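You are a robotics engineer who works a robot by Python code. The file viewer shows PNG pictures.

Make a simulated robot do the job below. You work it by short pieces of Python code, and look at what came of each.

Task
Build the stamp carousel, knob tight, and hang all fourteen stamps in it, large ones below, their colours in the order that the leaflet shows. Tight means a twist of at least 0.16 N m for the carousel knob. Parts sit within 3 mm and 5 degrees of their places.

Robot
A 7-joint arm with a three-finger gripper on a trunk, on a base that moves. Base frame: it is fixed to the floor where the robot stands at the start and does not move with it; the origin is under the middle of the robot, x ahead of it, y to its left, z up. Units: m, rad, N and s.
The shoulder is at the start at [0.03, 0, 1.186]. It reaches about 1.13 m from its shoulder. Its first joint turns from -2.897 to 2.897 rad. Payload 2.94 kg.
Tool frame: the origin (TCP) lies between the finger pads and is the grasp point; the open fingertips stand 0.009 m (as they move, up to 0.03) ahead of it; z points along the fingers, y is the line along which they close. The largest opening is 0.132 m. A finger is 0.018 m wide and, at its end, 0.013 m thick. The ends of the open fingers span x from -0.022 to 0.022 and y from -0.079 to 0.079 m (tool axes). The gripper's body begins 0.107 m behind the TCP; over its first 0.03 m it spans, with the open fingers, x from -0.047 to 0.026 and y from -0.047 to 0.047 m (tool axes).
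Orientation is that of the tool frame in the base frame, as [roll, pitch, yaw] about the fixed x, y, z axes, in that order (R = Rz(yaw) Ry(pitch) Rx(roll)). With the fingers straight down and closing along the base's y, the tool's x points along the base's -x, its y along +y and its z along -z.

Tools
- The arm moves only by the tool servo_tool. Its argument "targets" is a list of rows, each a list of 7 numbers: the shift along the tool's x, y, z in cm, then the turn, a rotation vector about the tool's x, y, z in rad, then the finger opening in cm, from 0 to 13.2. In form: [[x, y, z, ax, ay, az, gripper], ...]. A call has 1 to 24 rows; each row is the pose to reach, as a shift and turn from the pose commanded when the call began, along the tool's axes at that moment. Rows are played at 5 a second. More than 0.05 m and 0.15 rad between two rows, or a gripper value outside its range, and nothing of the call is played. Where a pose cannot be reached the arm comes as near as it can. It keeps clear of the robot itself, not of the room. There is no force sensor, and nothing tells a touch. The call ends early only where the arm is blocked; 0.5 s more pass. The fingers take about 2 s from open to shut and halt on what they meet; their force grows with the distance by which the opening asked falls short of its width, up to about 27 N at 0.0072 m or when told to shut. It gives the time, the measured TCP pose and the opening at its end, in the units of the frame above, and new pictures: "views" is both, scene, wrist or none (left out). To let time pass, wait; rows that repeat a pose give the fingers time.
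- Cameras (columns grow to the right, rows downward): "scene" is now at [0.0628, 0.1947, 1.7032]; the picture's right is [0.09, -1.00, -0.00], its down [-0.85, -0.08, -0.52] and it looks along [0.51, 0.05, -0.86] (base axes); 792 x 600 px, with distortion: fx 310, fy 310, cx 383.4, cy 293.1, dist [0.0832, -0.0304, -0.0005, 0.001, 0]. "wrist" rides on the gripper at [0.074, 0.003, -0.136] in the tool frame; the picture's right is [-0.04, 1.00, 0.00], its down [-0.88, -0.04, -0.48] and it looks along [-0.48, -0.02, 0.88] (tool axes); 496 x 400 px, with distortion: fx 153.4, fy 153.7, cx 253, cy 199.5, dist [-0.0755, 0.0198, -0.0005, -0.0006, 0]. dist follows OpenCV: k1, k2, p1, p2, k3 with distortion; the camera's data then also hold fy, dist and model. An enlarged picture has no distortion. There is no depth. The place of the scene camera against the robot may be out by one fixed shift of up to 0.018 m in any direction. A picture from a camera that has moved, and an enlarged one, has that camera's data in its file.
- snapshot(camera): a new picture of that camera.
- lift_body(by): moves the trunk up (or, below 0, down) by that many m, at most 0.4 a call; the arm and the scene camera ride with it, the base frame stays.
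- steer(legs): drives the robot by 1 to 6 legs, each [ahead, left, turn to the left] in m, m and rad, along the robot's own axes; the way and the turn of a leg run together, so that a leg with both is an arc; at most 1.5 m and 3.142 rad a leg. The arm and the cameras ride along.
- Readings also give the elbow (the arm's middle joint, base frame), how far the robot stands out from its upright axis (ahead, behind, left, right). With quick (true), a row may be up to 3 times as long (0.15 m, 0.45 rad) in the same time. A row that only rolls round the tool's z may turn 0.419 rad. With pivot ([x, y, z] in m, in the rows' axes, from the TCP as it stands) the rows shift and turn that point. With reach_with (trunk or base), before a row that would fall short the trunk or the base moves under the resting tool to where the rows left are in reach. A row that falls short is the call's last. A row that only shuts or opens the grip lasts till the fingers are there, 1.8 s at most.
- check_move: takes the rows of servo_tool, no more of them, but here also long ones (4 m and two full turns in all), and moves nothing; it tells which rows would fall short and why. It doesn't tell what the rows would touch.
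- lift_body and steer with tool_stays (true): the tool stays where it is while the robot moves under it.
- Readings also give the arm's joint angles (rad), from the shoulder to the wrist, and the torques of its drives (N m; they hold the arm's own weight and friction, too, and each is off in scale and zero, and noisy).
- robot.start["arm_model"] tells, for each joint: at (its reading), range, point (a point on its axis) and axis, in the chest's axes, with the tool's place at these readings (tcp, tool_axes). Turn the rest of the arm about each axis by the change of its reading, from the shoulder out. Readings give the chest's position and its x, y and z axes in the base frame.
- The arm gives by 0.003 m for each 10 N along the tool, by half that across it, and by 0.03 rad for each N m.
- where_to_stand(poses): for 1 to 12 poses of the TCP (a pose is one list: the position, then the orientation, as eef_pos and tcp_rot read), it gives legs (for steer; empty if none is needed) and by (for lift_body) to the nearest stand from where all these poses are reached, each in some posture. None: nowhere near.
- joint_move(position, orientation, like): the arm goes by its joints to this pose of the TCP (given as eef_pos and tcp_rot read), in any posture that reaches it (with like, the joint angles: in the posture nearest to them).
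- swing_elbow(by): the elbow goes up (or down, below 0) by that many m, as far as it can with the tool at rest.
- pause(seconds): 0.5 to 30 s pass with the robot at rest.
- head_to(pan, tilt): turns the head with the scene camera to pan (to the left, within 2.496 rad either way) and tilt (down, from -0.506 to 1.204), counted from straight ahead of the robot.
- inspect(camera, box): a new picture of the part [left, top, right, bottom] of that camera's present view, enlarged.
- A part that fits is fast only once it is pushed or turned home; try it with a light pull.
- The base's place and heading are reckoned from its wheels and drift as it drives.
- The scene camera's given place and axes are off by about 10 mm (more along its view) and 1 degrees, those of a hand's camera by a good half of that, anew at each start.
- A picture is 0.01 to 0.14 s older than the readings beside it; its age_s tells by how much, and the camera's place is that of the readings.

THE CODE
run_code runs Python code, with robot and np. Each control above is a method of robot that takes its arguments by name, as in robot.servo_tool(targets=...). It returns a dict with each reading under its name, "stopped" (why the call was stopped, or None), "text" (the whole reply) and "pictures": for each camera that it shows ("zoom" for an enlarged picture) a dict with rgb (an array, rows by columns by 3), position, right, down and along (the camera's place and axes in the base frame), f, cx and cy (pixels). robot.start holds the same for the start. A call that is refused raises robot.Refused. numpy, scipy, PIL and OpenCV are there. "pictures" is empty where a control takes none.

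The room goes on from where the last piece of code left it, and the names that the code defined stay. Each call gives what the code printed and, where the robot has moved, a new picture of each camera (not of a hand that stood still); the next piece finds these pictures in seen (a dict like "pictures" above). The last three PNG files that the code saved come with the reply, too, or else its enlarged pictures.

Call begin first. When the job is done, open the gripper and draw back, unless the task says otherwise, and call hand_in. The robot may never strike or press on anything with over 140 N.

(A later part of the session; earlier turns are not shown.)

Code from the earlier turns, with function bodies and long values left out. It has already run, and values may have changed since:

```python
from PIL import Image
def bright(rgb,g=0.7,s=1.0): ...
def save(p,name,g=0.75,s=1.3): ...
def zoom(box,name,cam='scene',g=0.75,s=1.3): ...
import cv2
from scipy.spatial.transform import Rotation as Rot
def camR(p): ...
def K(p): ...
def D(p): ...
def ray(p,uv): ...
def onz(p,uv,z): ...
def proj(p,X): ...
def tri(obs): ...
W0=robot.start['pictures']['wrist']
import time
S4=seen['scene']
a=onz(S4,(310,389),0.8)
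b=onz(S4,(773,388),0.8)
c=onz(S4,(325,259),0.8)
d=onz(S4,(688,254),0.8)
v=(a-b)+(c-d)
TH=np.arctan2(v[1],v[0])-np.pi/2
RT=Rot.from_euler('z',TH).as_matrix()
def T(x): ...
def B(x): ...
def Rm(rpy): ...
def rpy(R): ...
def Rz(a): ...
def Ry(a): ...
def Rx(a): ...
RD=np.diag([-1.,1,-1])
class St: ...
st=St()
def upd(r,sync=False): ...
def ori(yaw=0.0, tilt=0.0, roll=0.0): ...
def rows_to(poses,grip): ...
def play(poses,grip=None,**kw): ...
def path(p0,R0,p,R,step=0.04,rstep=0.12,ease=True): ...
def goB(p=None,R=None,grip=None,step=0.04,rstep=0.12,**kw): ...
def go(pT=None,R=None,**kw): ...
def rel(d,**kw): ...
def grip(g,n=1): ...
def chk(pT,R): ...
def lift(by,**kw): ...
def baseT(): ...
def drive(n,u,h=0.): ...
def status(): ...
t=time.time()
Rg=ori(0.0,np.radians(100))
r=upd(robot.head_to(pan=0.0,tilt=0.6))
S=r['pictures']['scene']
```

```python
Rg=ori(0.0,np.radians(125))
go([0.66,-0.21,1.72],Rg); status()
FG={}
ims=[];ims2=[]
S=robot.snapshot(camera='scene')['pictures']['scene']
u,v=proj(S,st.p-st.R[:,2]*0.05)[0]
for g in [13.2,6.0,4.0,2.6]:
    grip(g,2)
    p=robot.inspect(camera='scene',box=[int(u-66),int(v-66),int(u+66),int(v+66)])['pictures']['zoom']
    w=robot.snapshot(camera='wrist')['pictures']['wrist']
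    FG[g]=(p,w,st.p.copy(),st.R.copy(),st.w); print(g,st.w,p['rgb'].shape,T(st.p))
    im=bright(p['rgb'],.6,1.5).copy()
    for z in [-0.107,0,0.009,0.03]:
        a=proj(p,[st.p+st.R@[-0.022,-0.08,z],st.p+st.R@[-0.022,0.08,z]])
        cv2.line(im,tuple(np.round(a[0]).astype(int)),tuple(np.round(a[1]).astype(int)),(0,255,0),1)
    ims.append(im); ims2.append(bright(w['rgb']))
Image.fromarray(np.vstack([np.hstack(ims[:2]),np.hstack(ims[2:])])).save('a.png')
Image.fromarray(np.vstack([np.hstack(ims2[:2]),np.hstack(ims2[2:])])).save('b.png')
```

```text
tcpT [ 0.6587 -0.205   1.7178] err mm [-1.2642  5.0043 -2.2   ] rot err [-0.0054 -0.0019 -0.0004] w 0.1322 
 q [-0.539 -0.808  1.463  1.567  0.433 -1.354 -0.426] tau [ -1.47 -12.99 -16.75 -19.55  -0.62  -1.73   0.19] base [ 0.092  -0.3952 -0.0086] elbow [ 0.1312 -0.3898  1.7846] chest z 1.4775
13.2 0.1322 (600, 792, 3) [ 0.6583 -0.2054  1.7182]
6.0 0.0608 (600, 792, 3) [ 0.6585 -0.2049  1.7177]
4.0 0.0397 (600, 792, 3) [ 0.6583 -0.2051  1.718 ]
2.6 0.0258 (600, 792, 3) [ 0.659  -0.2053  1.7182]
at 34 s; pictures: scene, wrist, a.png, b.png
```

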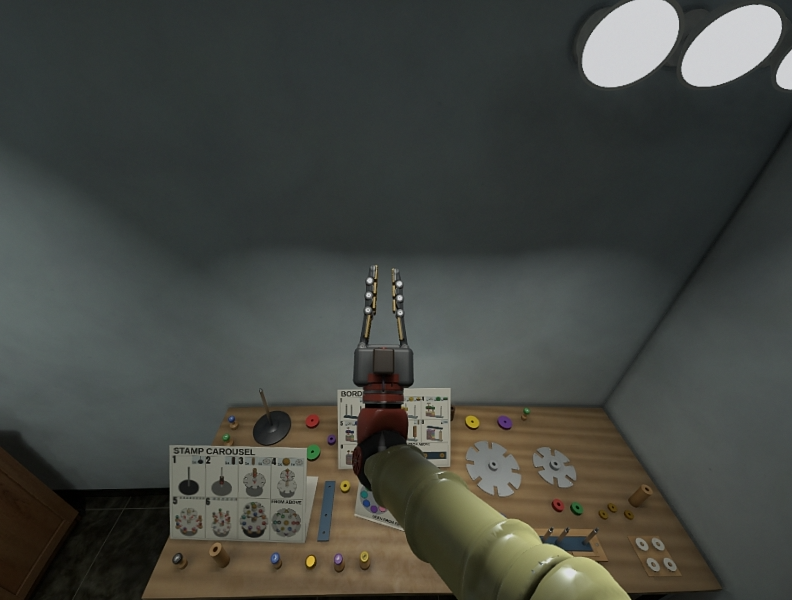

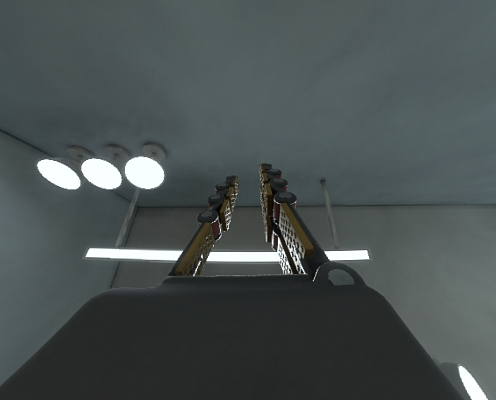

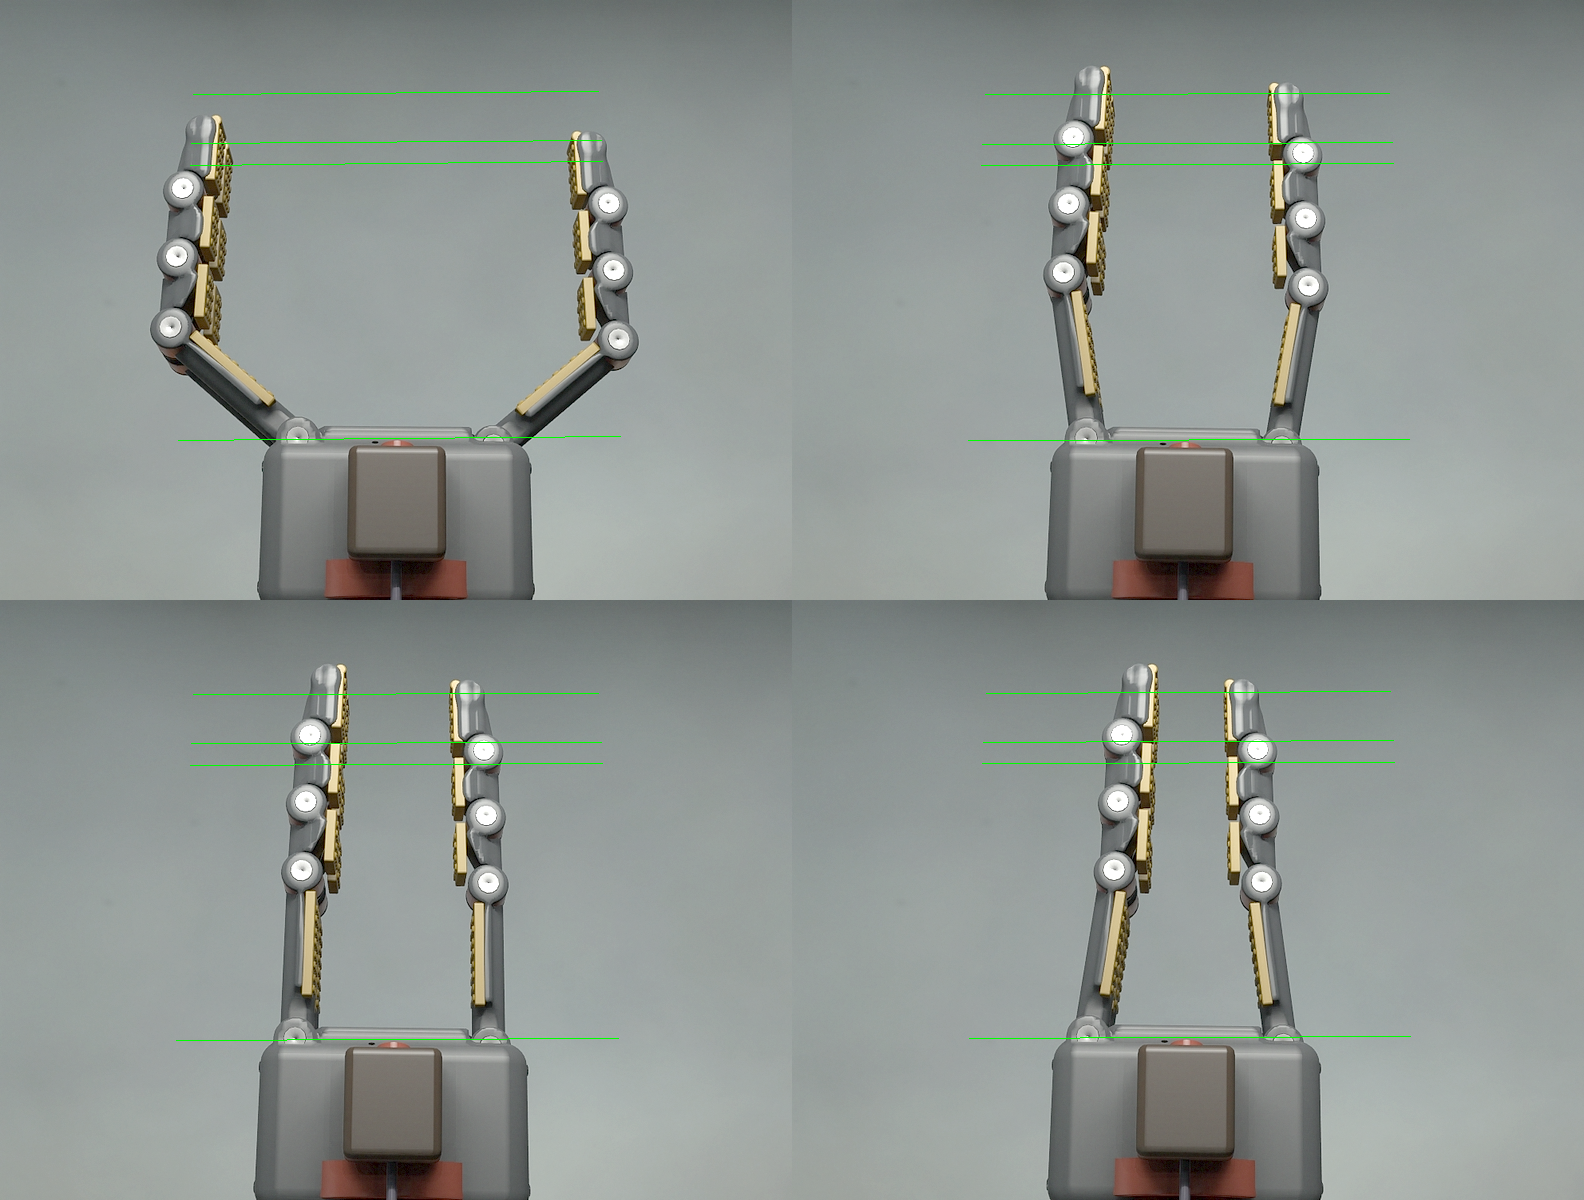

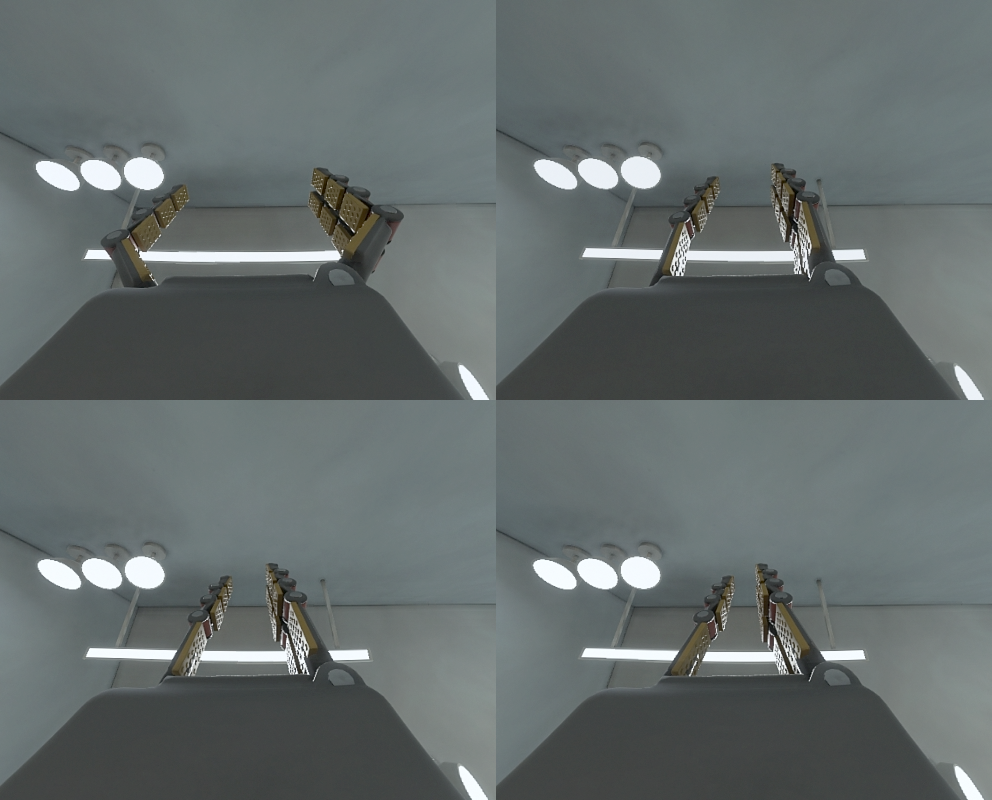

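```python
grip(13.2,1)
go([0.66,-0.68,1.38],ori(0,0)); 
lift(-0.2); status()
go([0.72,-0.72,1.06],ori(0,0)); status()
r=upd(robot.head_to(pan=-0.55,tilt=1.0))
def wz(box):
    p=robot.inspect(camera='wrist',box=[int(round(b)) for b in box])['pictures']['zoom']; p['tp']=st.p.copy(); p['tR']=st.R.copy(); return p
p=wz([150,90,350,251]); save(p,'a.png',1,1); print({k:v for k,v in p.items() if k!='rgb'},p['rgb'].shape)
print(st.R.T@(p['position']-st.p), st.R.T@camR(p))
p=wz([225,150,308,217]); save(p,'b.png',1,1); print({k:v for k,v in p.items() if k!='rgb'},p['rgb'].shape)
print(st.R.T@(p['position']-st.p), st.R.T@camR(p))
```

```text
tcpT [ 0.6592 -0.6024  1.2367] err mm [0. 0. 0.] rot err [0. 0. 0.] w 0.1318 
 q [ 0.442  0.26  -0.12   2.094 -2.852 -0.595  2.477] tau [ -1.77 -25.39 -11.85 -17.82   0.44   0.67   0.04] base [ 0.092  -0.3952 -0.0086] elbow [ 0.2447 -0.4516  1.7114] chest z 1.2804
tcpT [ 0.6637 -0.6083  1.2298] err mm [-56.329  111.7294 169.8   ] rot err [ 0.13   -0.3272 -0.0008] w 0.1318 
 q [ 0.447  0.281 -0.113  2.08  -2.854 -0.592  2.47 ] tau [ -0.74 -26.28 -12.26 -18.55   0.33   0.49   0.06] base [ 0.092  -0.3952 -0.0086] elbow [ 0.2494 -0.4557  1.7089] chest z 1.2808
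{'position': array([ 0.7227, -0.3739,  1.3298]), 'right': array([-0.3165,  0.9483,  0.0206]), 'down': array([0.6335, 0.1951, 0.7487]), 'along': array([ 0.706 ,  0.2501, -0.6626]), 'f': 357.5, 'cx': 255.1, 'cy': 269.6, 'age_s': 0.041, 'tp': array([ 0.8321, -0.3345,  1.2293]), 'tR': array([[-0.8796, -0.3531,  0.3188],
       [-0.3297,  0.9356,  0.1265],
       [-0.3429,  0.0062, -0.9394]])} (394, 496, 3)
[ 0.0748  0.0024 -0.1343] [[-0.0413 -0.8783 -0.4763]
 [ 0.9991 -0.0365 -0.0194]
 [-0.0003 -0.4767  0.8791]]
{'position': array([ 0.7227, -0.3739,  1.3298]), 'right': array([-0.3165,  0.9483,  0.0206]), 'down': array([0.6335, 0.1951, 0.7487]), 'along': array([ 0.706 ,  0.2501, -0.6626]), 'f': 890.7, 'cx': 167.5, 'cy': 291.5, 'age_s': 0.041, 'tp': array([ 0.8321, -0.3345,  1.2293]), 'tR': array([[-0.8796, -0.3531,  0.3188],
       [-0.3297,  0.9356,  0.1265],
       [-0.3429,  0.0062, -0.9394]])} (394, 496, 3)
[ 0.0748  0.0024 -0.1343] [[-0.0413 -0.8783 -0.4763]
 [ 0.9991 -0.0365 -0.0194]
 [-0.0003 -0.4767  0.8791]]
at 46 s; pictures: scene, wrist, a.png, b.png
```

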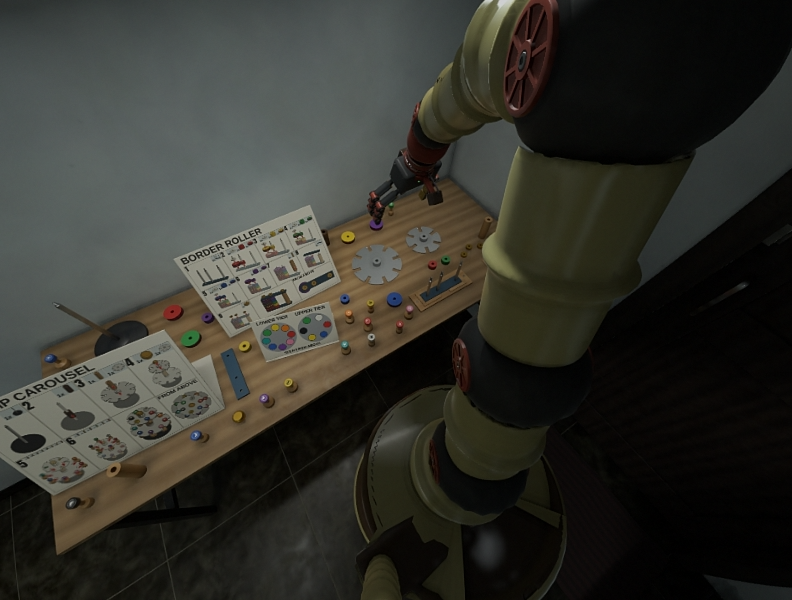

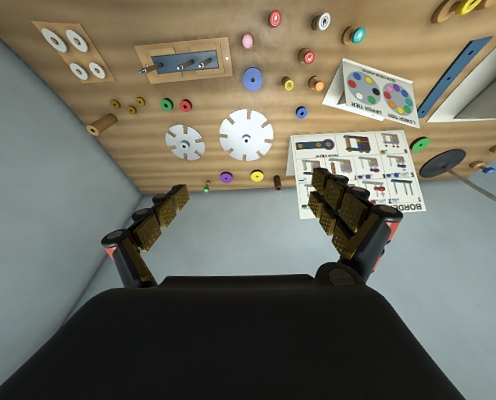

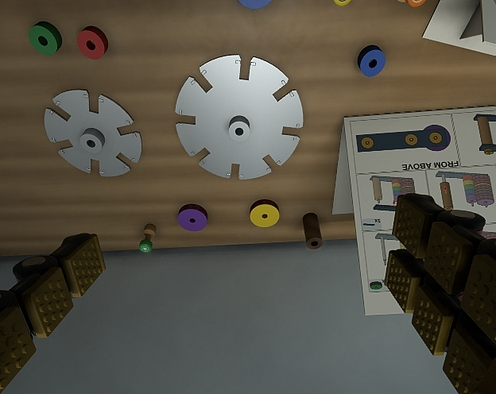

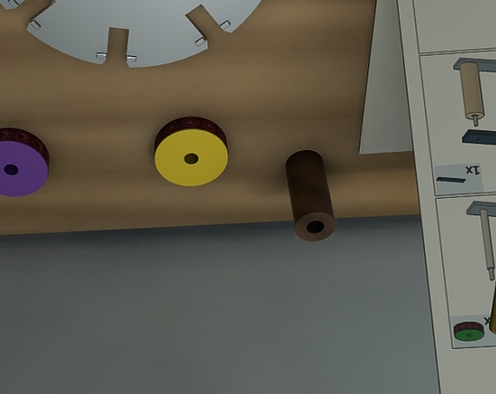

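```python
def play(poses,grip=None,tol=0.008,rtol=0.05,**kw):
    if grip is None: grip=st.grip
    i=0
    while i<len(poses):
        ch=poses[i:i+24]
        k=len(ch)
        for j,(p,R) in enumerate(ch):
            if Rot.from_matrix(st.cR.T@R).magnitude()>2.8: k=j;break
        ch=ch[:k]
        r=upd(robot.servo_tool(targets=rows_to(ch,grip),**kw)); st.grip=grip; st.last=r
        extra=[l for l in r['text'].split('\n') if l.split(':')[0] not in robot.start.keys()]
        if extra: print('NOTE',extra)
        e=np.linalg.norm(st.p-ch[-1][0]); er=Rot.from_matrix(st.R.T@ch[-1][1]).magnitude()
        if r['stopped'] or e>tol or er>rtol:
            upd(r,True); raise RuntimeError('stopped/short: %s err %.4f %.3f\n'%(r['stopped'],e,er)+r['text'])
        st.cp,st.cR=ch[-1][0].copy(),ch[-1][1].copy(); i+=k
    return r
def jmove(pT,R,like=None):
    kw={} if like is None else {'like':[float(x) for x in like]}
    r=upd(robot.joint_move(position=[float(x) for x in B(pT)],orientation=[float(x) for x in rpy(R)],**kw),True)
    if r['stopped']: raise RuntimeError(r['text'])
    if np.linalg.norm(st.p-B(pT))<0.006: st.cp=B(pT); st.cR=R.copy()
    return r
upd(r,True)
r=jmove([0.64,-0.68,1.25],ori(0,0),like=[0.5,0.45,0.25,1.5,0,0.95,-0.5]); print(r['text']); status()
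```

```text
clock: 51.6
eef_pos: [0.8388, -0.4105, 1.2499]
tcp_rot: [3.138, 0.003, -2.78]
grip_width: 0.1318
joint angles: [0.504, 0.456, -0.176, 1.785, 0.005, 1.072, -0.515]
joint torques: [-0.9, -31.76, -13.65, -18.94, 0.14, 0.14, -0.01]
elbow: [0.4535, -0.3544, 1.6826]
trunk travel left (down, up): [-0.343, 0.197]
robot x, y, heading: [0.2255, -0.3373, 0.352]
stands out: [0.608, 0.3, 0.27, 0.371]
chest position: [0.2324, -0.3338, 1.2747]
chest axes: [[0.9382, 0.3462, -0.0042], [-0.3462, 0.9382, 0.001], [0.0043, 0.0005, 1.0]]
head pan, tilt: [-0.55, 0.998]
tcpT [ 0.64   -0.68    1.2499] err mm [ 0.0276 -0.0444 -0.1   ] rot err [ 0.0044 -0.0015  0.001 ] w 0.1318 
 q [ 0.504  0.456 -0.176  1.785  0.005  1.072 -0.515] tau [ -0.9  -31.76 -13.65 -18.94   0.14   0.14  -0.01] base [ 0.092  -0.3952 -0.0086] elbow [ 0.2993 -0.4916  1.6826] chest z 1.2747
at 52 s; pictures: scene, wrist
```

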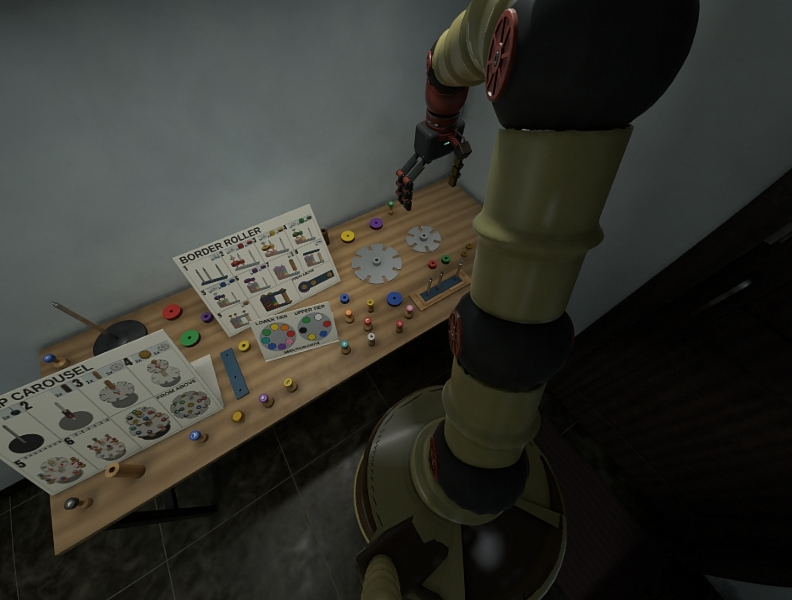

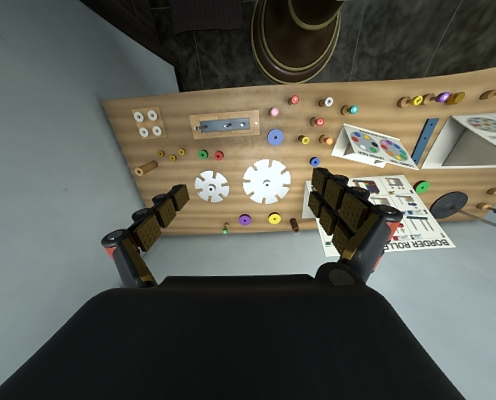

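```python
from scipy import ndimage as ndi, optimize as opt
CAL={'t':np.zeros(3),'r':np.zeros(3)}   # correction of wrist camera, in camera axes
def fixw(p):
    if 'raw' not in p: p['raw']=(np.array(p['position'],float),camR(p))
    o,R=p['raw']; U,_,Vt=np.linalg.svd(R); R=U@Vt
    o2=o+R@CAL['t']; R2=R@Rot.from_rotvec(CAL['r']).as_matrix()
    p['position']=o2; p['right'],p['down'],p['along']=R2[:,0],R2[:,1],R2[:,2]; return p
def wsnap():
    p=robot.snapshot(camera='wrist')['pictures']['wrist']; p['tp']=st.p.copy(); p['tR']=st.R.copy(); return fixw(p)
def wz(box):
    p=robot.inspect(camera='wrist',box=[int(round(b)) for b in box])['pictures']['zoom']; p['tp']=st.p.copy(); p['tR']=st.R.copy(); return fixw(p)
W_T=np.array([0.0741,0.003,-0.136]); W_R=W0 and Rm(robot.start['tcp_rot']).T@camR(W0)
def wmodel(p=None,R=None):
    p=st.p if p is None else p; R=st.R if R is None else R
    Rc=R@W_R
    return fixw({'position':p+R@W_T,'right':Rc[:,0],'down':Rc[:,1],'along':Rc[:,2],'f':W0['f'],'fy':W0['fy'],'cx':W0['cx'],'cy':W0['cy'],'dist':W0['dist']})
def wat(XT,half=42):
    u,v=proj(wmodel(),B(XT))[0]; hv=half*400/496
    u=np.clip(u,half,496-half); v=np.clip(v,hv,400-hv)
    return wz([u-half,v-hv,u+half,v+hv])
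def rect(p,CT,half=0.03,res=0.0002,blur=0):
    # top view, up = +n, left = +u
    n=int(round(2*half/res)); g=(np.arange(n)-(n-1)/2)*res
    N,U=np.meshgrid(CT[0]-g,CT[1]-g,indexing='ij')
    X=np.stack([N,U,np.full_like(N,CT[2])],-1).reshape(-1,3)@RT.T
    c=(X-p['position'])@camR(p); x=c[:,0]/c[:,2]; y=c[:,1]/c[:,2]
    k=D(p); r2=x*x+y*y; f=1+k[0]*r2+k[1]*r2**2+k[4]*r2**3
    xd=x*f+2*k[2]*x*y+k[3]*(r2+2*x*x); yd=y*f+k[2]*(r2+2*y*y)+2*k[3]*x*y
    mx=(xd*p['f']+p['cx']).reshape(n,n).astype(np.float32); my=(yd*p.get('fy',p['f'])+p['cy']).reshape(n,n).astype(np.float32)
    return cv2.remap(np.ascontiguousarray(p['rgb']).astype(np.uint8),mx,my,cv2.INTER_CUBIC)
def montage(ims,name,cols=4,g=0.75,s=1.2):
    h=max(i.shape[0] for i in ims); w=max(i.shape[1] for i in ims); rows=(len(ims)+cols-1)//cols
    M=np.zeros((rows*h,min(cols,len(ims))*w,3),np.uint8)
    for k,i in enumerate(ims): M[(k//cols)*h:(k//cols)*h+i.shape[0],(k%cols)*w:(k%cols)*w+i.shape[1]]=bright(i,g,s)
    Image.fromarray(M).save(name)
go([0.72,-0.72,1.05],ori(0,0)); status()
w=wsnap()
Image.fromarray(bright(rect(w,[0.78,-0.72,0.81],0.35,0.001))).save('a.png')
```

```text
NOTE ["joints allow a turn about the tool's z of: [3.491, -2.443]"]
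tcpT [ 0.7196 -0.7199  1.0488] err mm [-0.4095  0.123  -1.2   ] rot err [ 0.0044 -0.0015  0.001 ] w 0.1318 
 q [ 0.499  0.791 -0.054  1.58   0.007  0.822 -0.51 ] tau [ -2.35 -40.98 -15.69 -16.57   0.07   0.14   0.06] base [ 0.092  -0.3952 -0.0086] elbow [ 0.4221 -0.5565  1.5712] chest z 1.2755
at 54 s; pictures: scene, wrist, a.png
```

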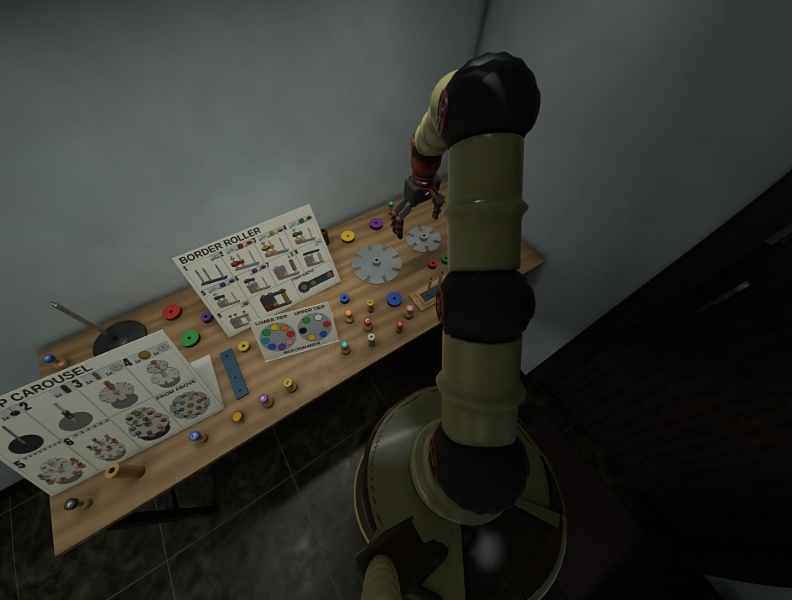

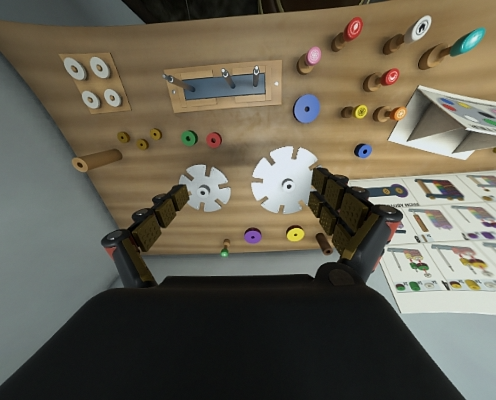

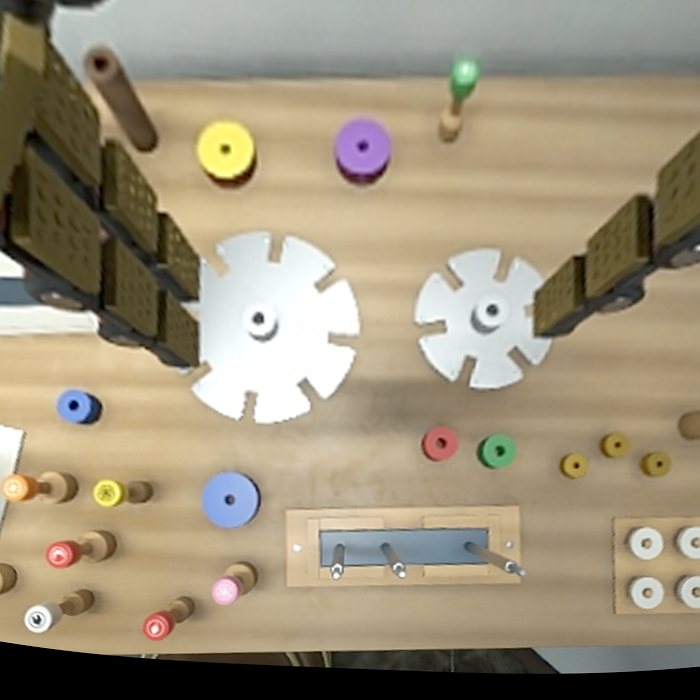

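```python
KN=set(robot.start.keys())|{"joints allow a turn about the tool's z of"}
robot.start["joints allow a turn about the tool's z of"]=None
FE={'yw':[0.981,-0.596,0.812],'pw':[0.984,-0.733,0.812],'br':[0.725,-0.443,0.815],'bw':[0.631,-0.600,0.812],'rr':[0.687,-0.810,0.815],'gr':[0.679,-0.870,0.815]}
CV=[]
def calview(pT,R):
    go(pT,R); m=wmodel(); d={}
    for k,X in FE.items():
        u,v=proj(m,B(X))[0]; c=(B(X)-m['position'])@camR(m)
        if c[2]>0.1 and 60<u<436 and 40<v<265: d[k]=wat(X)
    CV.append(d); print(T(st.p),st.q,list(d))
t=time.time()
grip(4.0)
calview([0.72,-0.72,1.05],ori(0,0))
calview([0.80,-0.72,1.02],ori(0,-0.45))
calview([0.78,-0.70,1.03],ori(0.8,-0.3))
calview([0.78,-0.74,1.03],ori(1.6,-0.1))
calview([0.76,-0.72,1.03],ori(2.4,-0.1))
go([0.74,-0.72,1.05],ori(0,0))
calview([0.76,-0.72,1.03],ori(-0.8,-0.3))
calview([0.78,-0.68,1.03],ori(-1.6,-0.1))
calview([0.78,-0.72,1.03],ori(-2.4,0))
go([0.72,-0.72,1.05],ori(0,0))
calview([0.66,-0.72,1.02],ori(0,0.35))
calview([0.66,-0.72,1.18],ori(0,0))
print(time.time()-t)
ims=[]
for d in CV:
    for k in FE: ims.append(rect(d[k],FE[k],0.035,0.0006) if k in d else np.zeros((117,117,3),np.uint8))
montage(ims,'a.png',12)
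```

```text
[ 0.7195 -0.7193  1.049 ] [ 0.496  0.787 -0.052  1.581 -0.003  0.819 -0.501] ['yw', 'pw', 'br', 'bw', 'rr', 'gr']
[ 0.8018 -0.7203  1.0195] [ 0.386  1.4   -0.204  0.696 -0.166  1.662 -0.37 ] ['br', 'bw', 'rr', 'gr']
[ 0.7807 -0.6998  1.0287] [ 0.333  0.981 -0.066  1.292 -0.309  1.077 -0.969] ['yw', 'pw', 'br', 'bw', 'rr', 'gr']
[ 0.7795 -0.7399  1.0302] [ 0.449  0.901 -0.031  1.379 -0.115  0.845 -1.979] ['yw', 'pw', 'br', 'bw', 'rr', 'gr']
[ 0.7615 -0.7208  1.0304] [ 0.459  0.799  0.019  1.506 -0.044  0.714 -2.834] ['yw', 'pw', 'br', 'bw', 'rr', 'gr']
[ 0.7598 -0.7207  1.0299] [ 0.503  1.051 -0.028  1.087  0.091  1.316  0.251] ['yw', 'pw', 'br', 'bw', 'rr', 'gr']
[ 0.7793 -0.6792  1.0294] [0.442 0.85  0.063 1.333 0.112 0.937 1.082] ['yw', 'pw', 'bw', 'rr', 'gr']
[ 0.781  -0.7207  1.0302] [0.457 0.859 0.068 1.302 0.002 0.904 1.937] ['pw', 'br', 'bw', 'rr', 'gr']
[ 0.6601 -0.7189  1.0196] [ 0.63   0.443  0.398  1.742  0.674  0.337 -1.248] ['yw', 'pw', 'br', 'bw', 'rr', 'gr']
[ 0.6625 -0.7185  1.1792] [ 0.543  0.461  0.113  1.592  0.005  0.97  -0.553] ['yw', 'pw', 'br', 'bw', 'rr', 'gr']
55.67633652687073
at 86 s; pictures: scene, wrist, a.png
```

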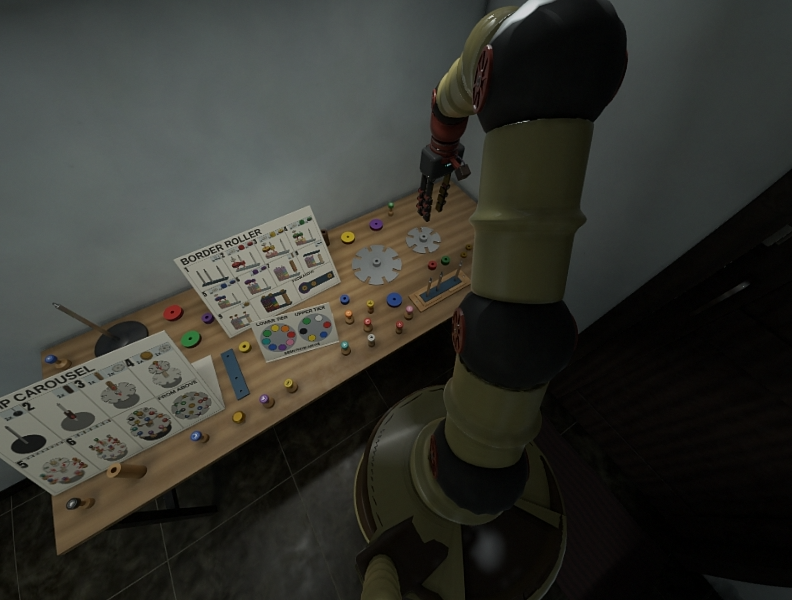

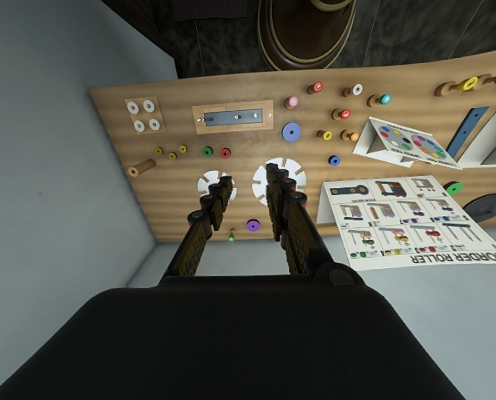

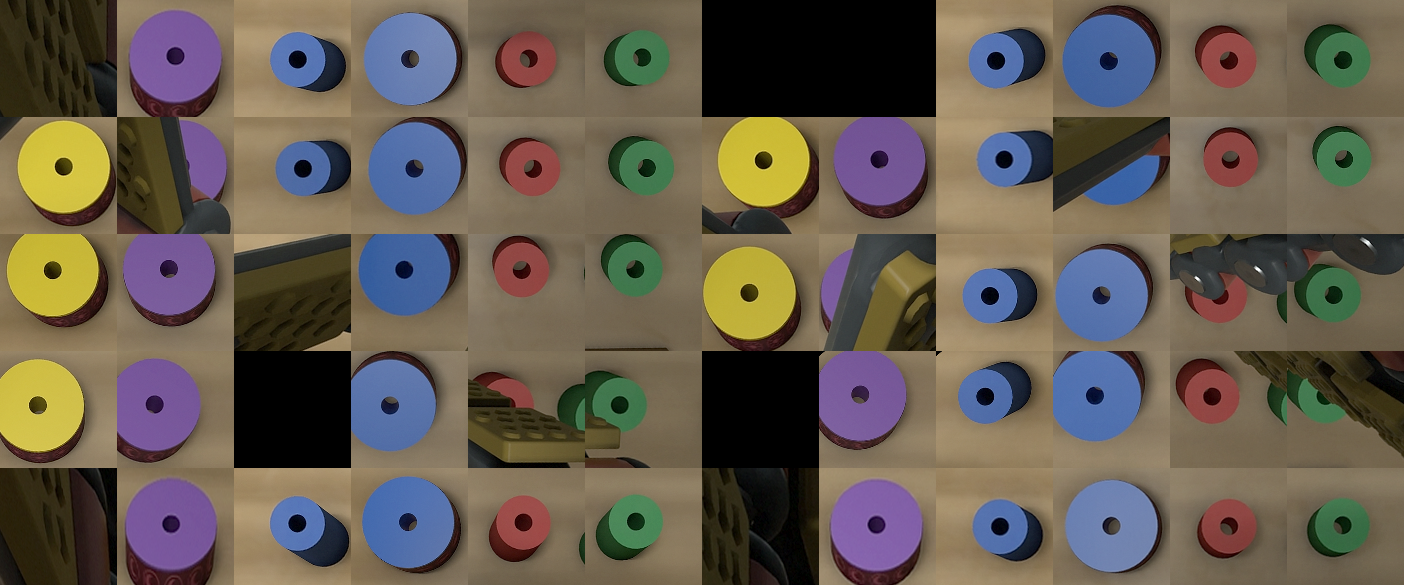

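```python
def circfit(p,CT,r0,search=0.015,dr=0.0015,res=0.0002,arc=None,band=0.0008,fixr=False,ret_im=False,sig=1.2):
    half=r0+dr+search+0.003
    im=rect(p,CT,half,res); n=im.shape[0]; c0=(n-1)/2
    f=ndi.gaussian_filter(np.sqrt(im.astype(np.float32)/255),(sig,sig,0))
    gy,gx=np.gradient(f,axis=(0,1))
    Jxx=(gx*gx).sum(2);Jyy=(gy*gy).sum(2);Jxy=(gx*gy).sum(2); m=np.sqrt(Jxx+Jyy)+1e-9
    w=np.minimum(m,0.02)/m**2
    # angle a: table-frame bearing from the centre (0=+n, pi/2=+u)
    A=np.linspace(0,2*np.pi,120,endpoint=False) if arc is None else np.linspace(arc[0],arc[1],120)
    dx=-np.sin(A);dy=-np.cos(A)
    best=(-1,)
    for r in np.arange(r0-dr,r0+dr+1e-9,max(res,0.0003)) if dr>0 else [r0]:
        rp=r/res; k=int(rp)+2; ker=np.zeros((3,2*k+1,2*k+1),np.float32)
        ix=np.round(k+rp*dx).astype(int); iy=np.round(k+rp*dy).astype(int)
        np.add.at(ker[0],(iy,ix),dx*dx-.5);np.add.at(ker[1],(iy,ix),dy*dy-.5);np.add.at(ker[2],(iy,ix),2*dx*dy)
        s=sum(cv2.filter2D((J*w).astype(np.float32),-1,kk,borderType=cv2.BORDER_CONSTANT) for J,kk in zip((Jxx,Jyy,Jxy),ker))
        yy,xx=np.mgrid[:n,:n]; s[(yy-c0)**2+(xx-c0)**2>(search/res)**2+1]=-1
        j=np.unravel_index(np.argmax(s),s.shape)
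        if s[j]>best[0]: best=(s[j],j[1],j[0],rp)
    _,cx,cy,rp=best
    for it in range(2):
        ts=np.arange(-band/res,band/res+.01,0.25)
        X=cx+(rp+ts[None])*dx[:,None];Y=cy+(rp+ts[None])*dy[:,None]
        g=np.sqrt(np.maximum(sum(ndi.map_coordinates(J,[Y,X],order=1)*c[:,None] for J,c in ((Jxx,dx*dx),(Jyy,dy*dy),(Jxy,2*dx*dy))),0))
        j=g.argmax(1); gm=g.max(1); ok=(j>0)&(j<len(ts)-1)&(gm>0.004)
        ww=np.maximum(g-0.7*gm[:,None],0); te=(ww*ts).sum(1)/(ww.sum(1)+1e-12)
        px=cx+(rp+te)*dx;py=cy+(rp+te)*dy
        if ok.sum()<8: break
        s=opt.least_squares(lambda v:np.hypot(px[ok]-v[0],py[ok]-v[1])-(r0/res if fixr else v[2]),[cx,cy,rp],loss='cauchy',f_scale=0.6)
        cx,cy,rp=s.x
        if fixr: rp=r0/res
    e=np.abs(np.hypot(px-cx,py-cy)-rp); q=float((ok&(e<1.3)).mean())
    C=np.array([CT[0]-(cy-c0)*res,CT[1]-(cx-c0)*res,CT[2]])
    out={'C':C,'r':rp*res,'q':q,'uv':proj(p,B(C))[0],'p':p}
    if ret_im:
        im=im.copy()
        for a,b,o,ee in zip(px,py,ok,e):
            if o and 0<=a<n-1 and 0<=b<n-1: im[int(round(b)),int(round(a))]=(0,255,0) if ee<1.3 else (255,0,0)
        cv2.drawMarker(im,(int(round(cx)),int(round(cy))),(0,255,255),cv2.MARKER_CROSS,7)
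        out['im']=im
    return out
OB=[]
for i,d in enumerate(CV):
    s=''
    for k in d:
        f=circfit(d[k],FE[k],0.0277 if k[1]=='w' else 0.0165,search=0.02,dr=0.001,res=0.0003)
        s+=' %s r%.1f q%.2f'%(k,f['r']*1000,f['q'])
        if f['q']>0.8: OB.append((i,k,d[k],f['uv']))
    print(i,s)
keys=list(FE)
def resid(v,views=True):
    out=[]
    for i,k,p,uv in OB:
        o,R=p['raw']; U,_,Vt=np.linalg.svd(R); R=U@Vt
        o2=o+R@v[:3]; R2=R@Rot.from_rotvec(v[3:6]).as_matrix()
        c=R2.T@(B(v[6+3*keys.index(k):9+3*keys.index(k)])-o2)
        out+=list((c[:2]/c[2]-(uv-[p['cx'],p['cy']])/p['f'])*c[2]*1000)
    return np.array(out)
s=opt.least_squares(resid,np.r_[np.zeros(6),np.concatenate([FE[k] for k in keys])],loss='soft_l1',f_scale=0.5,x_scale=0.001)
print(s.x[:6],s.x[6:].reshape(-1,3)); e=resid(s.x).reshape(-1,2); print(e.std(0))
print(np.sqrt(np.diag(np.linalg.inv(s.jac.T@s.jac)))[:9]*e.std())
for i in range(len(CV)): print(i,np.round(e[[o[0]==i for o in OB]],2).tolist())
```

```text
0  yw r27.3 q0.37 pw r27.7 q1.00 br r16.5 q0.98 bw r27.7 q1.00 rr r16.4 q1.00 gr r16.4 q0.99
1  br r16.6 q0.98 bw r27.9 q1.00 rr r16.5 q0.97 gr r16.5 q0.99
2  yw r27.7 q1.00 pw r28.7 q0.53 br r16.5 q0.98 bw r27.7 q1.00 rr r16.4 q0.98 gr r16.4 q0.99
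3  yw r27.5 q1.00 pw r27.5 q1.00 br r16.4 q0.97 bw r28.8 q0.46 rr r16.4 q0.97 gr r16.4 q0.99
4  yw r27.5 q1.00 pw r27.6 q1.00 br r16.1 q0.29 bw r27.6 q1.00 rr r16.4 q0.97 gr r16.4 q0.98
5  yw r27.8 q1.00 pw r26.4 q0.34 br r16.5 q0.97 bw r27.7 q1.00 rr r16.4 q0.66 gr r16.4 q0.99
6  yw r27.7 q1.00 pw r27.7 q1.00 bw r27.6 q1.00 rr r17.5 q0.54 gr r16.3 q0.84
7  pw r27.7 q1.00 br r16.3 q1.00 bw r27.5 q1.00 rr r16.4 q0.97 gr r16.1 q0.73
8  yw r26.3 q0.28 pw r27.5 q0.99 br r16.4 q0.99 bw r27.5 q1.00 rr r16.3 q1.00 gr r16.2 q1.00
9  yw r26.7 q0.42 pw r27.7 q0.99 br r16.5 q0.99 bw r27.7 q1.00 rr r16.4 q0.99 gr r16.4 q0.98
[ 0.0042  0.0062 -0.0032 -0.0026  0.0034 -0.0164] [[ 0.9876 -0.586   0.8134]
 [ 0.9911 -0.7245  0.8176]
 [ 0.7259 -0.4423  0.8192]
 [ 0.6348 -0.5973  0.8161]
 [ 0.6944 -0.8073  0.8198]
 [ 0.6878 -0.8653  0.8194]]
[0.7033 0.5561]
[0.0008 0.0009 0.0018 0.0015 0.0021 0.0038 0.0018 0.0014 0.0025]
0 [[0.77, -0.17], [-0.18, 0.87], [0.72, 1.26], [1.64, 0.88], [2.08, 0.63]]
1 [[-1.88, -0.23], [-0.82, -0.12], [-0.71, -0.5], [-0.53, -0.33]]
2 [[0.75, 0.26], [-0.02, -0.38], [0.21, 0.16], [-0.05, -0.02], [0.08, 0.14]]
3 [[-0.86, 0.11], [-1.24, 0.53], [-0.41, 0.1], [-0.76, -0.14], [-0.92, -0.15]]
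4 [[0.51, -0.15], [0.51, -0.02], [0.45, 0.11], [0.61, 0.46], [0.42, 0.53]]
5 [[-0.21, -0.61], [0.25, -0.4], [0.2, -0.57], [0.35, -0.19]]
6 [[0.4, 0.41], [0.01, 2.05], [0.13, 1.26], [0.19, 1.07]]
7 [[-0.32, -0.39], [-0.14, 0.02], [-0.03, -0.53], [-0.29, -0.56]]
8 [[-0.88, -0.13], [0.13, -0.1], [-0.68, -0.31], [-1.03, -0.34], [-0.76, -0.63]]
9 [[0.02, -0.06], [0.11, -0.1], [0.24, -0.02], [0.2, 0.18], [0.49, -0.04]]
at 86 s; pictures: none, as the robot has not moved
```

```python
NV=len(CV)
def resid2(v,st_=0.0005,sr=0.002,show=False):
    out=[]; P=v[6:24].reshape(-1,3); E=v[24:24+6*NV].reshape(-1,6); fs=v[-1]
    for i,k,p,uv in OB:
        o,R=p['raw']; U,_,Vt=np.linalg.svd(R); R=U@Vt
        o2=o+R@v[:3]; R2=R@Rot.from_rotvec(v[3:6]).as_matrix()
        dR=Rot.from_rotvec(E[i,3:]).as_matrix(); o2=p['tp']+dR@(o2-p['tp'])+E[i,:3]; R2=dR@R2
        c=R2.T@(B(P[keys.index(k)])-o2)
        out+=list((c[:2]/c[2]*(1+fs)-(uv-[p['cx'],p['cy']])/p['f'])*c[2]*1000/0.08)
    if show: print('pix res mm',np.std(out)*0.08)
    return np.r_[out,(E[:,:3]/st_).ravel(),(E[:,3:]/sr).ravel(),fs/FS,v[:3]/0.005,v[3:6]/0.009]
for FS in [1e-6,0.01]:
    s2=opt.least_squares(resid2,np.r_[s.x,np.zeros(6*NV),0],x_scale=0.001)
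    resid2(s2.x,show=True); print(s2.cost*2,s2.x[:6],s2.x[-1],'\n',s2.x[6:24].reshape(-1,3)); print(np.sqrt(np.diag(np.linalg.inv(s2.jac.T@s2.jac)))[[0,1,2,3,4,5,8,-1]])
    print(np.round(s2.x[24:-1].reshape(-1,6)*1000,1))
for d in CV:
    p=list(d.values())[0]; print(p['tR'].T@(p['raw'][0]-p['tp']), Rot.from_matrix(W_R.T@p['tR'].T@p['raw'][1]).as_rotvec())
```

```text
pix res mm 0.03349073889094078
63.161846669710194 [ 0.005   0.0071 -0.0035 -0.0005 -0.0011 -0.0053] 8.023931340395855e-10 
 [[ 0.9879 -0.5896  0.8161]
 [ 0.9922 -0.7271  0.816 ]
 [ 0.7292 -0.4413  0.8192]
 [ 0.636  -0.5956  0.816 ]
 [ 0.6931 -0.8067  0.8193]
 [ 0.6858 -0.8647  0.8196]]
[0.0003 0.0004 0.0013 0.0007 0.0012 0.0024 0.001  0.    ]
[[ 0.3  1.3 -1.4  0.1 -0.3 -0.9]
 [-0.4 -0.5 -0.2 -0.3  0.1 -0.3]
 [-0.1  0.3  0.4 -0.4  0.1  0.7]
 [ 0.9 -0.3  0.7  1.2  0.1  1.2]
 [-0.5 -0.2  0.1  0.1 -0.1 -0.9]
 [ 0.2  0.3  0.2  1.2  1.5 -0.3]
 [ 0.6 -0.8  0.6 -1.4 -0.6 -0.3]
 [-0.5  0.6 -0.4  0.3  0.1  1. ]
 [-0.1 -1.1 -0.  -0.5  0.8 -0.2]
 [-0.3  0.4  0.1  0.6 -0.3  0.2]]
pix res mm 0.0317565043676436
61.6031521920891 [ 0.005   0.0069 -0.0036 -0.0009 -0.0012 -0.0049] 0.0019426754532168992 
 [[ 0.9876 -0.5899  0.8161]
 [ 0.9918 -0.7272  0.816 ]
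 [ 0.7294 -0.4417  0.8192]
 [ 0.6362 -0.5957  0.816 ]
 [ 0.6932 -0.8065  0.8193]
 [ 0.6859 -0.8645  0.8196]]
[0.0003 0.0005 0.0013 0.0008 0.0012 0.0025 0.001  0.0016]
[[ 0.3  1.3 -1.4  0.1 -0.3 -0.9]
 [-0.3 -0.5 -0.2 -0.2  0.2 -0.4]
 [-0.1  0.3  0.5 -0.4  0.2  0.7]
 [ 0.8 -0.3  0.7  1.4 -0.1  1.1]
 [-0.5 -0.2  0.1  0.1 -0.2 -0.8]
 [ 0.2  0.3  0.2  1.1  1.5 -0.3]
 [ 0.5 -0.8  0.6 -1.6 -0.7 -0.3]
 [-0.5  0.6 -0.5  0.3  0.3  0.9]
 [ 0.  -1.1 -0.1 -0.5  0.9 -0.1]
 [-0.4  0.4  0.1  0.7 -0.2  0.2]]
[ 0.0745  0.001  -0.1378] [0.002  0.0016 0.0029]
[ 0.0746  0.0036 -0.1343] [-0.0015 -0.0016  0.0023]
[ 0.0753  0.0034 -0.1358] [0.0015 0.0002 0.0035]
[ 0.0737  0.0045 -0.1343] [-0.0001  0.0005  0.0054]
[ 0.0726  0.0039 -0.1352] [-0.0005  0.0026  0.0051]
[ 0.0738  0.0019 -0.1343] [-0.0025 -0.0011  0.0058]
[ 0.0731  0.0032 -0.1349] [-0.0007 -0.0027  0.0041]
[ 0.0718  0.0034 -0.1351] [ 0.0002 -0.0001  0.005 ]
[ 0.0739  0.004  -0.1354] [-0.0008 -0.0014  0.0015]
[ 0.0749  0.0012 -0.1357] [0.0024 0.0003 0.0025]
at 86 s; pictures: none, as the robot has not moved
```

```python
CMD=[([0.72,-0.72,1.05],ori(0,0)),([0.80,-0.72,1.02],ori(0,-0.45)),([0.78,-0.70,1.03],ori(0.8,-0.3)),([0.78,-0.74,1.03],ori(1.6,-0.1)),([0.76,-0.72,1.03],ori(2.4,-0.1)),([0.76,-0.72,1.03],ori(-0.8,-0.3)),([0.78,-0.68,1.03],ori(-1.6,-0.1)),([0.78,-0.72,1.03],ori(-2.4,0)),([0.66,-0.72,1.02],ori(0,0.35)),([0.66,-0.72,1.18],ori(0,0))]
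def orth(R):
    U,_,Vt=np.linalg.svd(R); return U@Vt
P0=[list(d.values())[0] for d in CV]
WT=np.mean([p['tR'].T@(p['raw'][0]-p['tp']) for p in P0],0); WR=orth(np.mean([p['tR'].T@p['raw'][1] for p in P0],0))
print(WT,WR)
def srcpose(i,w):
    p=P0[i]; Rc=orth(p['raw'][1])@WR.T; pc=p['raw'][0]-Rc@WT
    L=[(pc,Rc),(p['tp'],p['tR']),(B(CMD[i][0]),CMD[i][1])]
    return sum(a*l[0] for a,l in zip(w,L)),orth(sum(a*l[1] for a,l in zip(w,L)))
def resid3(v,poses,st_=0.0005,sr=0.002):
    out=[]; P=v[6:24].reshape(-1,3); E=v[24:24+6*NV].reshape(-1,6)
    Rw=WR@Rot.from_rotvec(v[3:6]).as_matrix(); tw=WT+v[:3]
    cams=[]
    for i in range(NV):
        R=Rot.from_rotvec(E[i,3:]).as_matrix()@poses[i][1]; cams.append((poses[i][0]+E[i,:3]+R@tw,R@Rw))
    for i,k,p,uv in OB:
        c=cams[i][1].T@(B(P[keys.index(k)])-cams[i][0])
        out+=list((c[:2]/c[2]-(uv-[p['cx'],p['cy']])/p['f'])*c[2]*1000/0.05)
    return np.r_[out,(E[:,:3]/st_).ravel(),(E[:,3:]/sr).ravel(),v[:3]/0.006,v[3:6]/0.009]
SOL={}
for w in [(1,0,0),(0,1,0),(0,0,1),(.5,.5,0),(1/3,1/3,1/3),(0,.5,.5)]:
    poses=[srcpose(i,w) for i in range(NV)]
    s3=opt.least_squares(resid3,np.r_[np.zeros(6),s2.x[6:24],np.zeros(6*NV)],x_scale=0.001,args=(poses,)); SOL[w]=s3
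    E=s3.x[24:].reshape(-1,6)*1000
    print(np.round(w,2),round(s3.cost*2,1),'t',WT+s3.x[:3],'r',s3.x[3:6],'std',E.std(0).round(2),'bw',s3.x[15:18])
```

```text
[ 0.0738  0.003  -0.1353] [[-0.044  -0.8786 -0.4756]
 [ 0.999  -0.0386 -0.0212]
 [ 0.0002 -0.476   0.8794]]
[1 0 0] 84.0 t [ 0.069   0.0078 -0.1417] r [-0.0005 -0.0011 -0.0054] std [0.47 0.74 0.58 0.7  0.59 0.7 ] bw [ 0.636  -0.5956  0.8161]
[0 1 0] 77.2 t [ 0.0679  0.0081 -0.1392] r [-0.0007 -0.001  -0.0049] std [0.51 0.3  0.68 1.05 1.03 1.13] bw [ 0.6381 -0.5954  0.8155]
[0 0 1] 87.4 t [ 0.0689  0.0082 -0.1432] r [-0.0004  0.     -0.0075] std [0.4  0.4  0.39 2.55 1.91 1.55] bw [ 0.6361 -0.5949  0.8165]
[0.5 0.5 0. ] 62.9 t [ 0.0684  0.008  -0.1405] r [-0.0006 -0.0011 -0.0051] std [0.49 0.42 0.44 0.79 0.44 0.74] bw [ 0.637  -0.5955  0.8158]
[0.33 0.33 0.33] 51.9 t [ 0.0686  0.008  -0.1414] r [-0.0005 -0.0007 -0.0059] std [0.25 0.26 0.38 1.12 0.84 0.53] bw [ 0.6367 -0.5953  0.816 ]
[0.  0.5 0.5] 57.4 t [ 0.0684  0.0081 -0.1412] r [-0.0006 -0.0005 -0.0062] std [0.17 0.18 0.48 1.4  1.24 0.74] bw [ 0.6371 -0.5951  0.816 ]
at 86 s; pictures: none, as the robot has not moved
```

```python
HT=np.array([0.0686,0.0080,-0.1412]); HR=WR@Rot.from_rotvec([-0.0005,-0.0009,-0.0056]).as_matrix()
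st.usecmd=True
def setcam(p,tp,tR):
    p['tp'],p['tR']=tp,tR; R2=tR@HR
    p['position']=tp+tR@HT; p['right'],p['down'],p['along']=R2[:,0],R2[:,1],R2[:,2]; return p
def fixw(p):
    p['raw']=(np.array(p['position'],float),camR(p))
    Rc=orth(p['raw'][1])@WR.T; pc=p['raw'][0]-Rc@WT
    mp=(pc+st.p)/2; mR=orth(Rc+st.R); p['mp'],p['mR']=mp,mR; p['cp'],p['cR']=st.cp.copy(),st.cR.copy(); p['w']=st.w
    if st.usecmd and np.linalg.norm(mp-st.cp)<0.0025: mp=mp*0.67+0.33*st.cp; mR=orth(mR*0.85+0.15*st.cR)
    return setcam(p,mp,mR)
def wsnap(): return fixw(robot.snapshot(camera='wrist')['pictures']['wrist'])
def wz(box): return fixw(robot.inspect(camera='wrist',box=[int(round(b)) for b in box])['pictures']['zoom'])
def wmodel(p=None,R=None):
    return setcam({'f':W0['f'],'fy':W0['fy'],'cx':W0['cx'],'cy':W0['cy'],'dist':W0['dist']},st.p if p is None else p,st.R if R is None else R)
def wtool(x,half=42): return wat(T(st.p+st.R@np.array(x)),half)
def draw(im,p,pts,col=(0,255,0),closed=False):
    uv=proj(p,np.array(pts)); cv2.polylines(im,[np.round(uv*16).astype(np.int32)],closed,col,1,cv2.LINE_AA,4); return im
def tl(p,pts): return [p['tp']+p['tR']@np.array(x) for x in pts]
def circ(CT,r,n=48): return [B(np.array(CT)+r*np.array([np.cos(a),np.sin(a),0])) for a in np.linspace(0,2*np.pi,n+1)]
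def up(im,k=2): return cv2.resize(im,None,fx=k,fy=k,interpolation=cv2.INTER_CUBIC)
go([0.72,-0.66,1.0],ori(0,0))
ims=[]
for g in [4.0,2.0]:
    grip(g); p=wtool([0,0,0.02]); im=bright(p['rgb'],0.6,1.3).copy(); h=st.w/2; print(st.w)
    for x0,x1,y in [(-.009,.009,-h),(.004,.022,h),(-.022,-.004,h)]:
        draw(im,p,tl(p,[[x0,y,0.004],[x0,y,0.03],[x1,y,0.03],[x1,y,0.004]]))
    ims.append(up(im))
montage(ims,'a.png',2,1,1)
```

```text
0.0394
0.0194
at 89 s; pictures: scene, wrist, a.png
```

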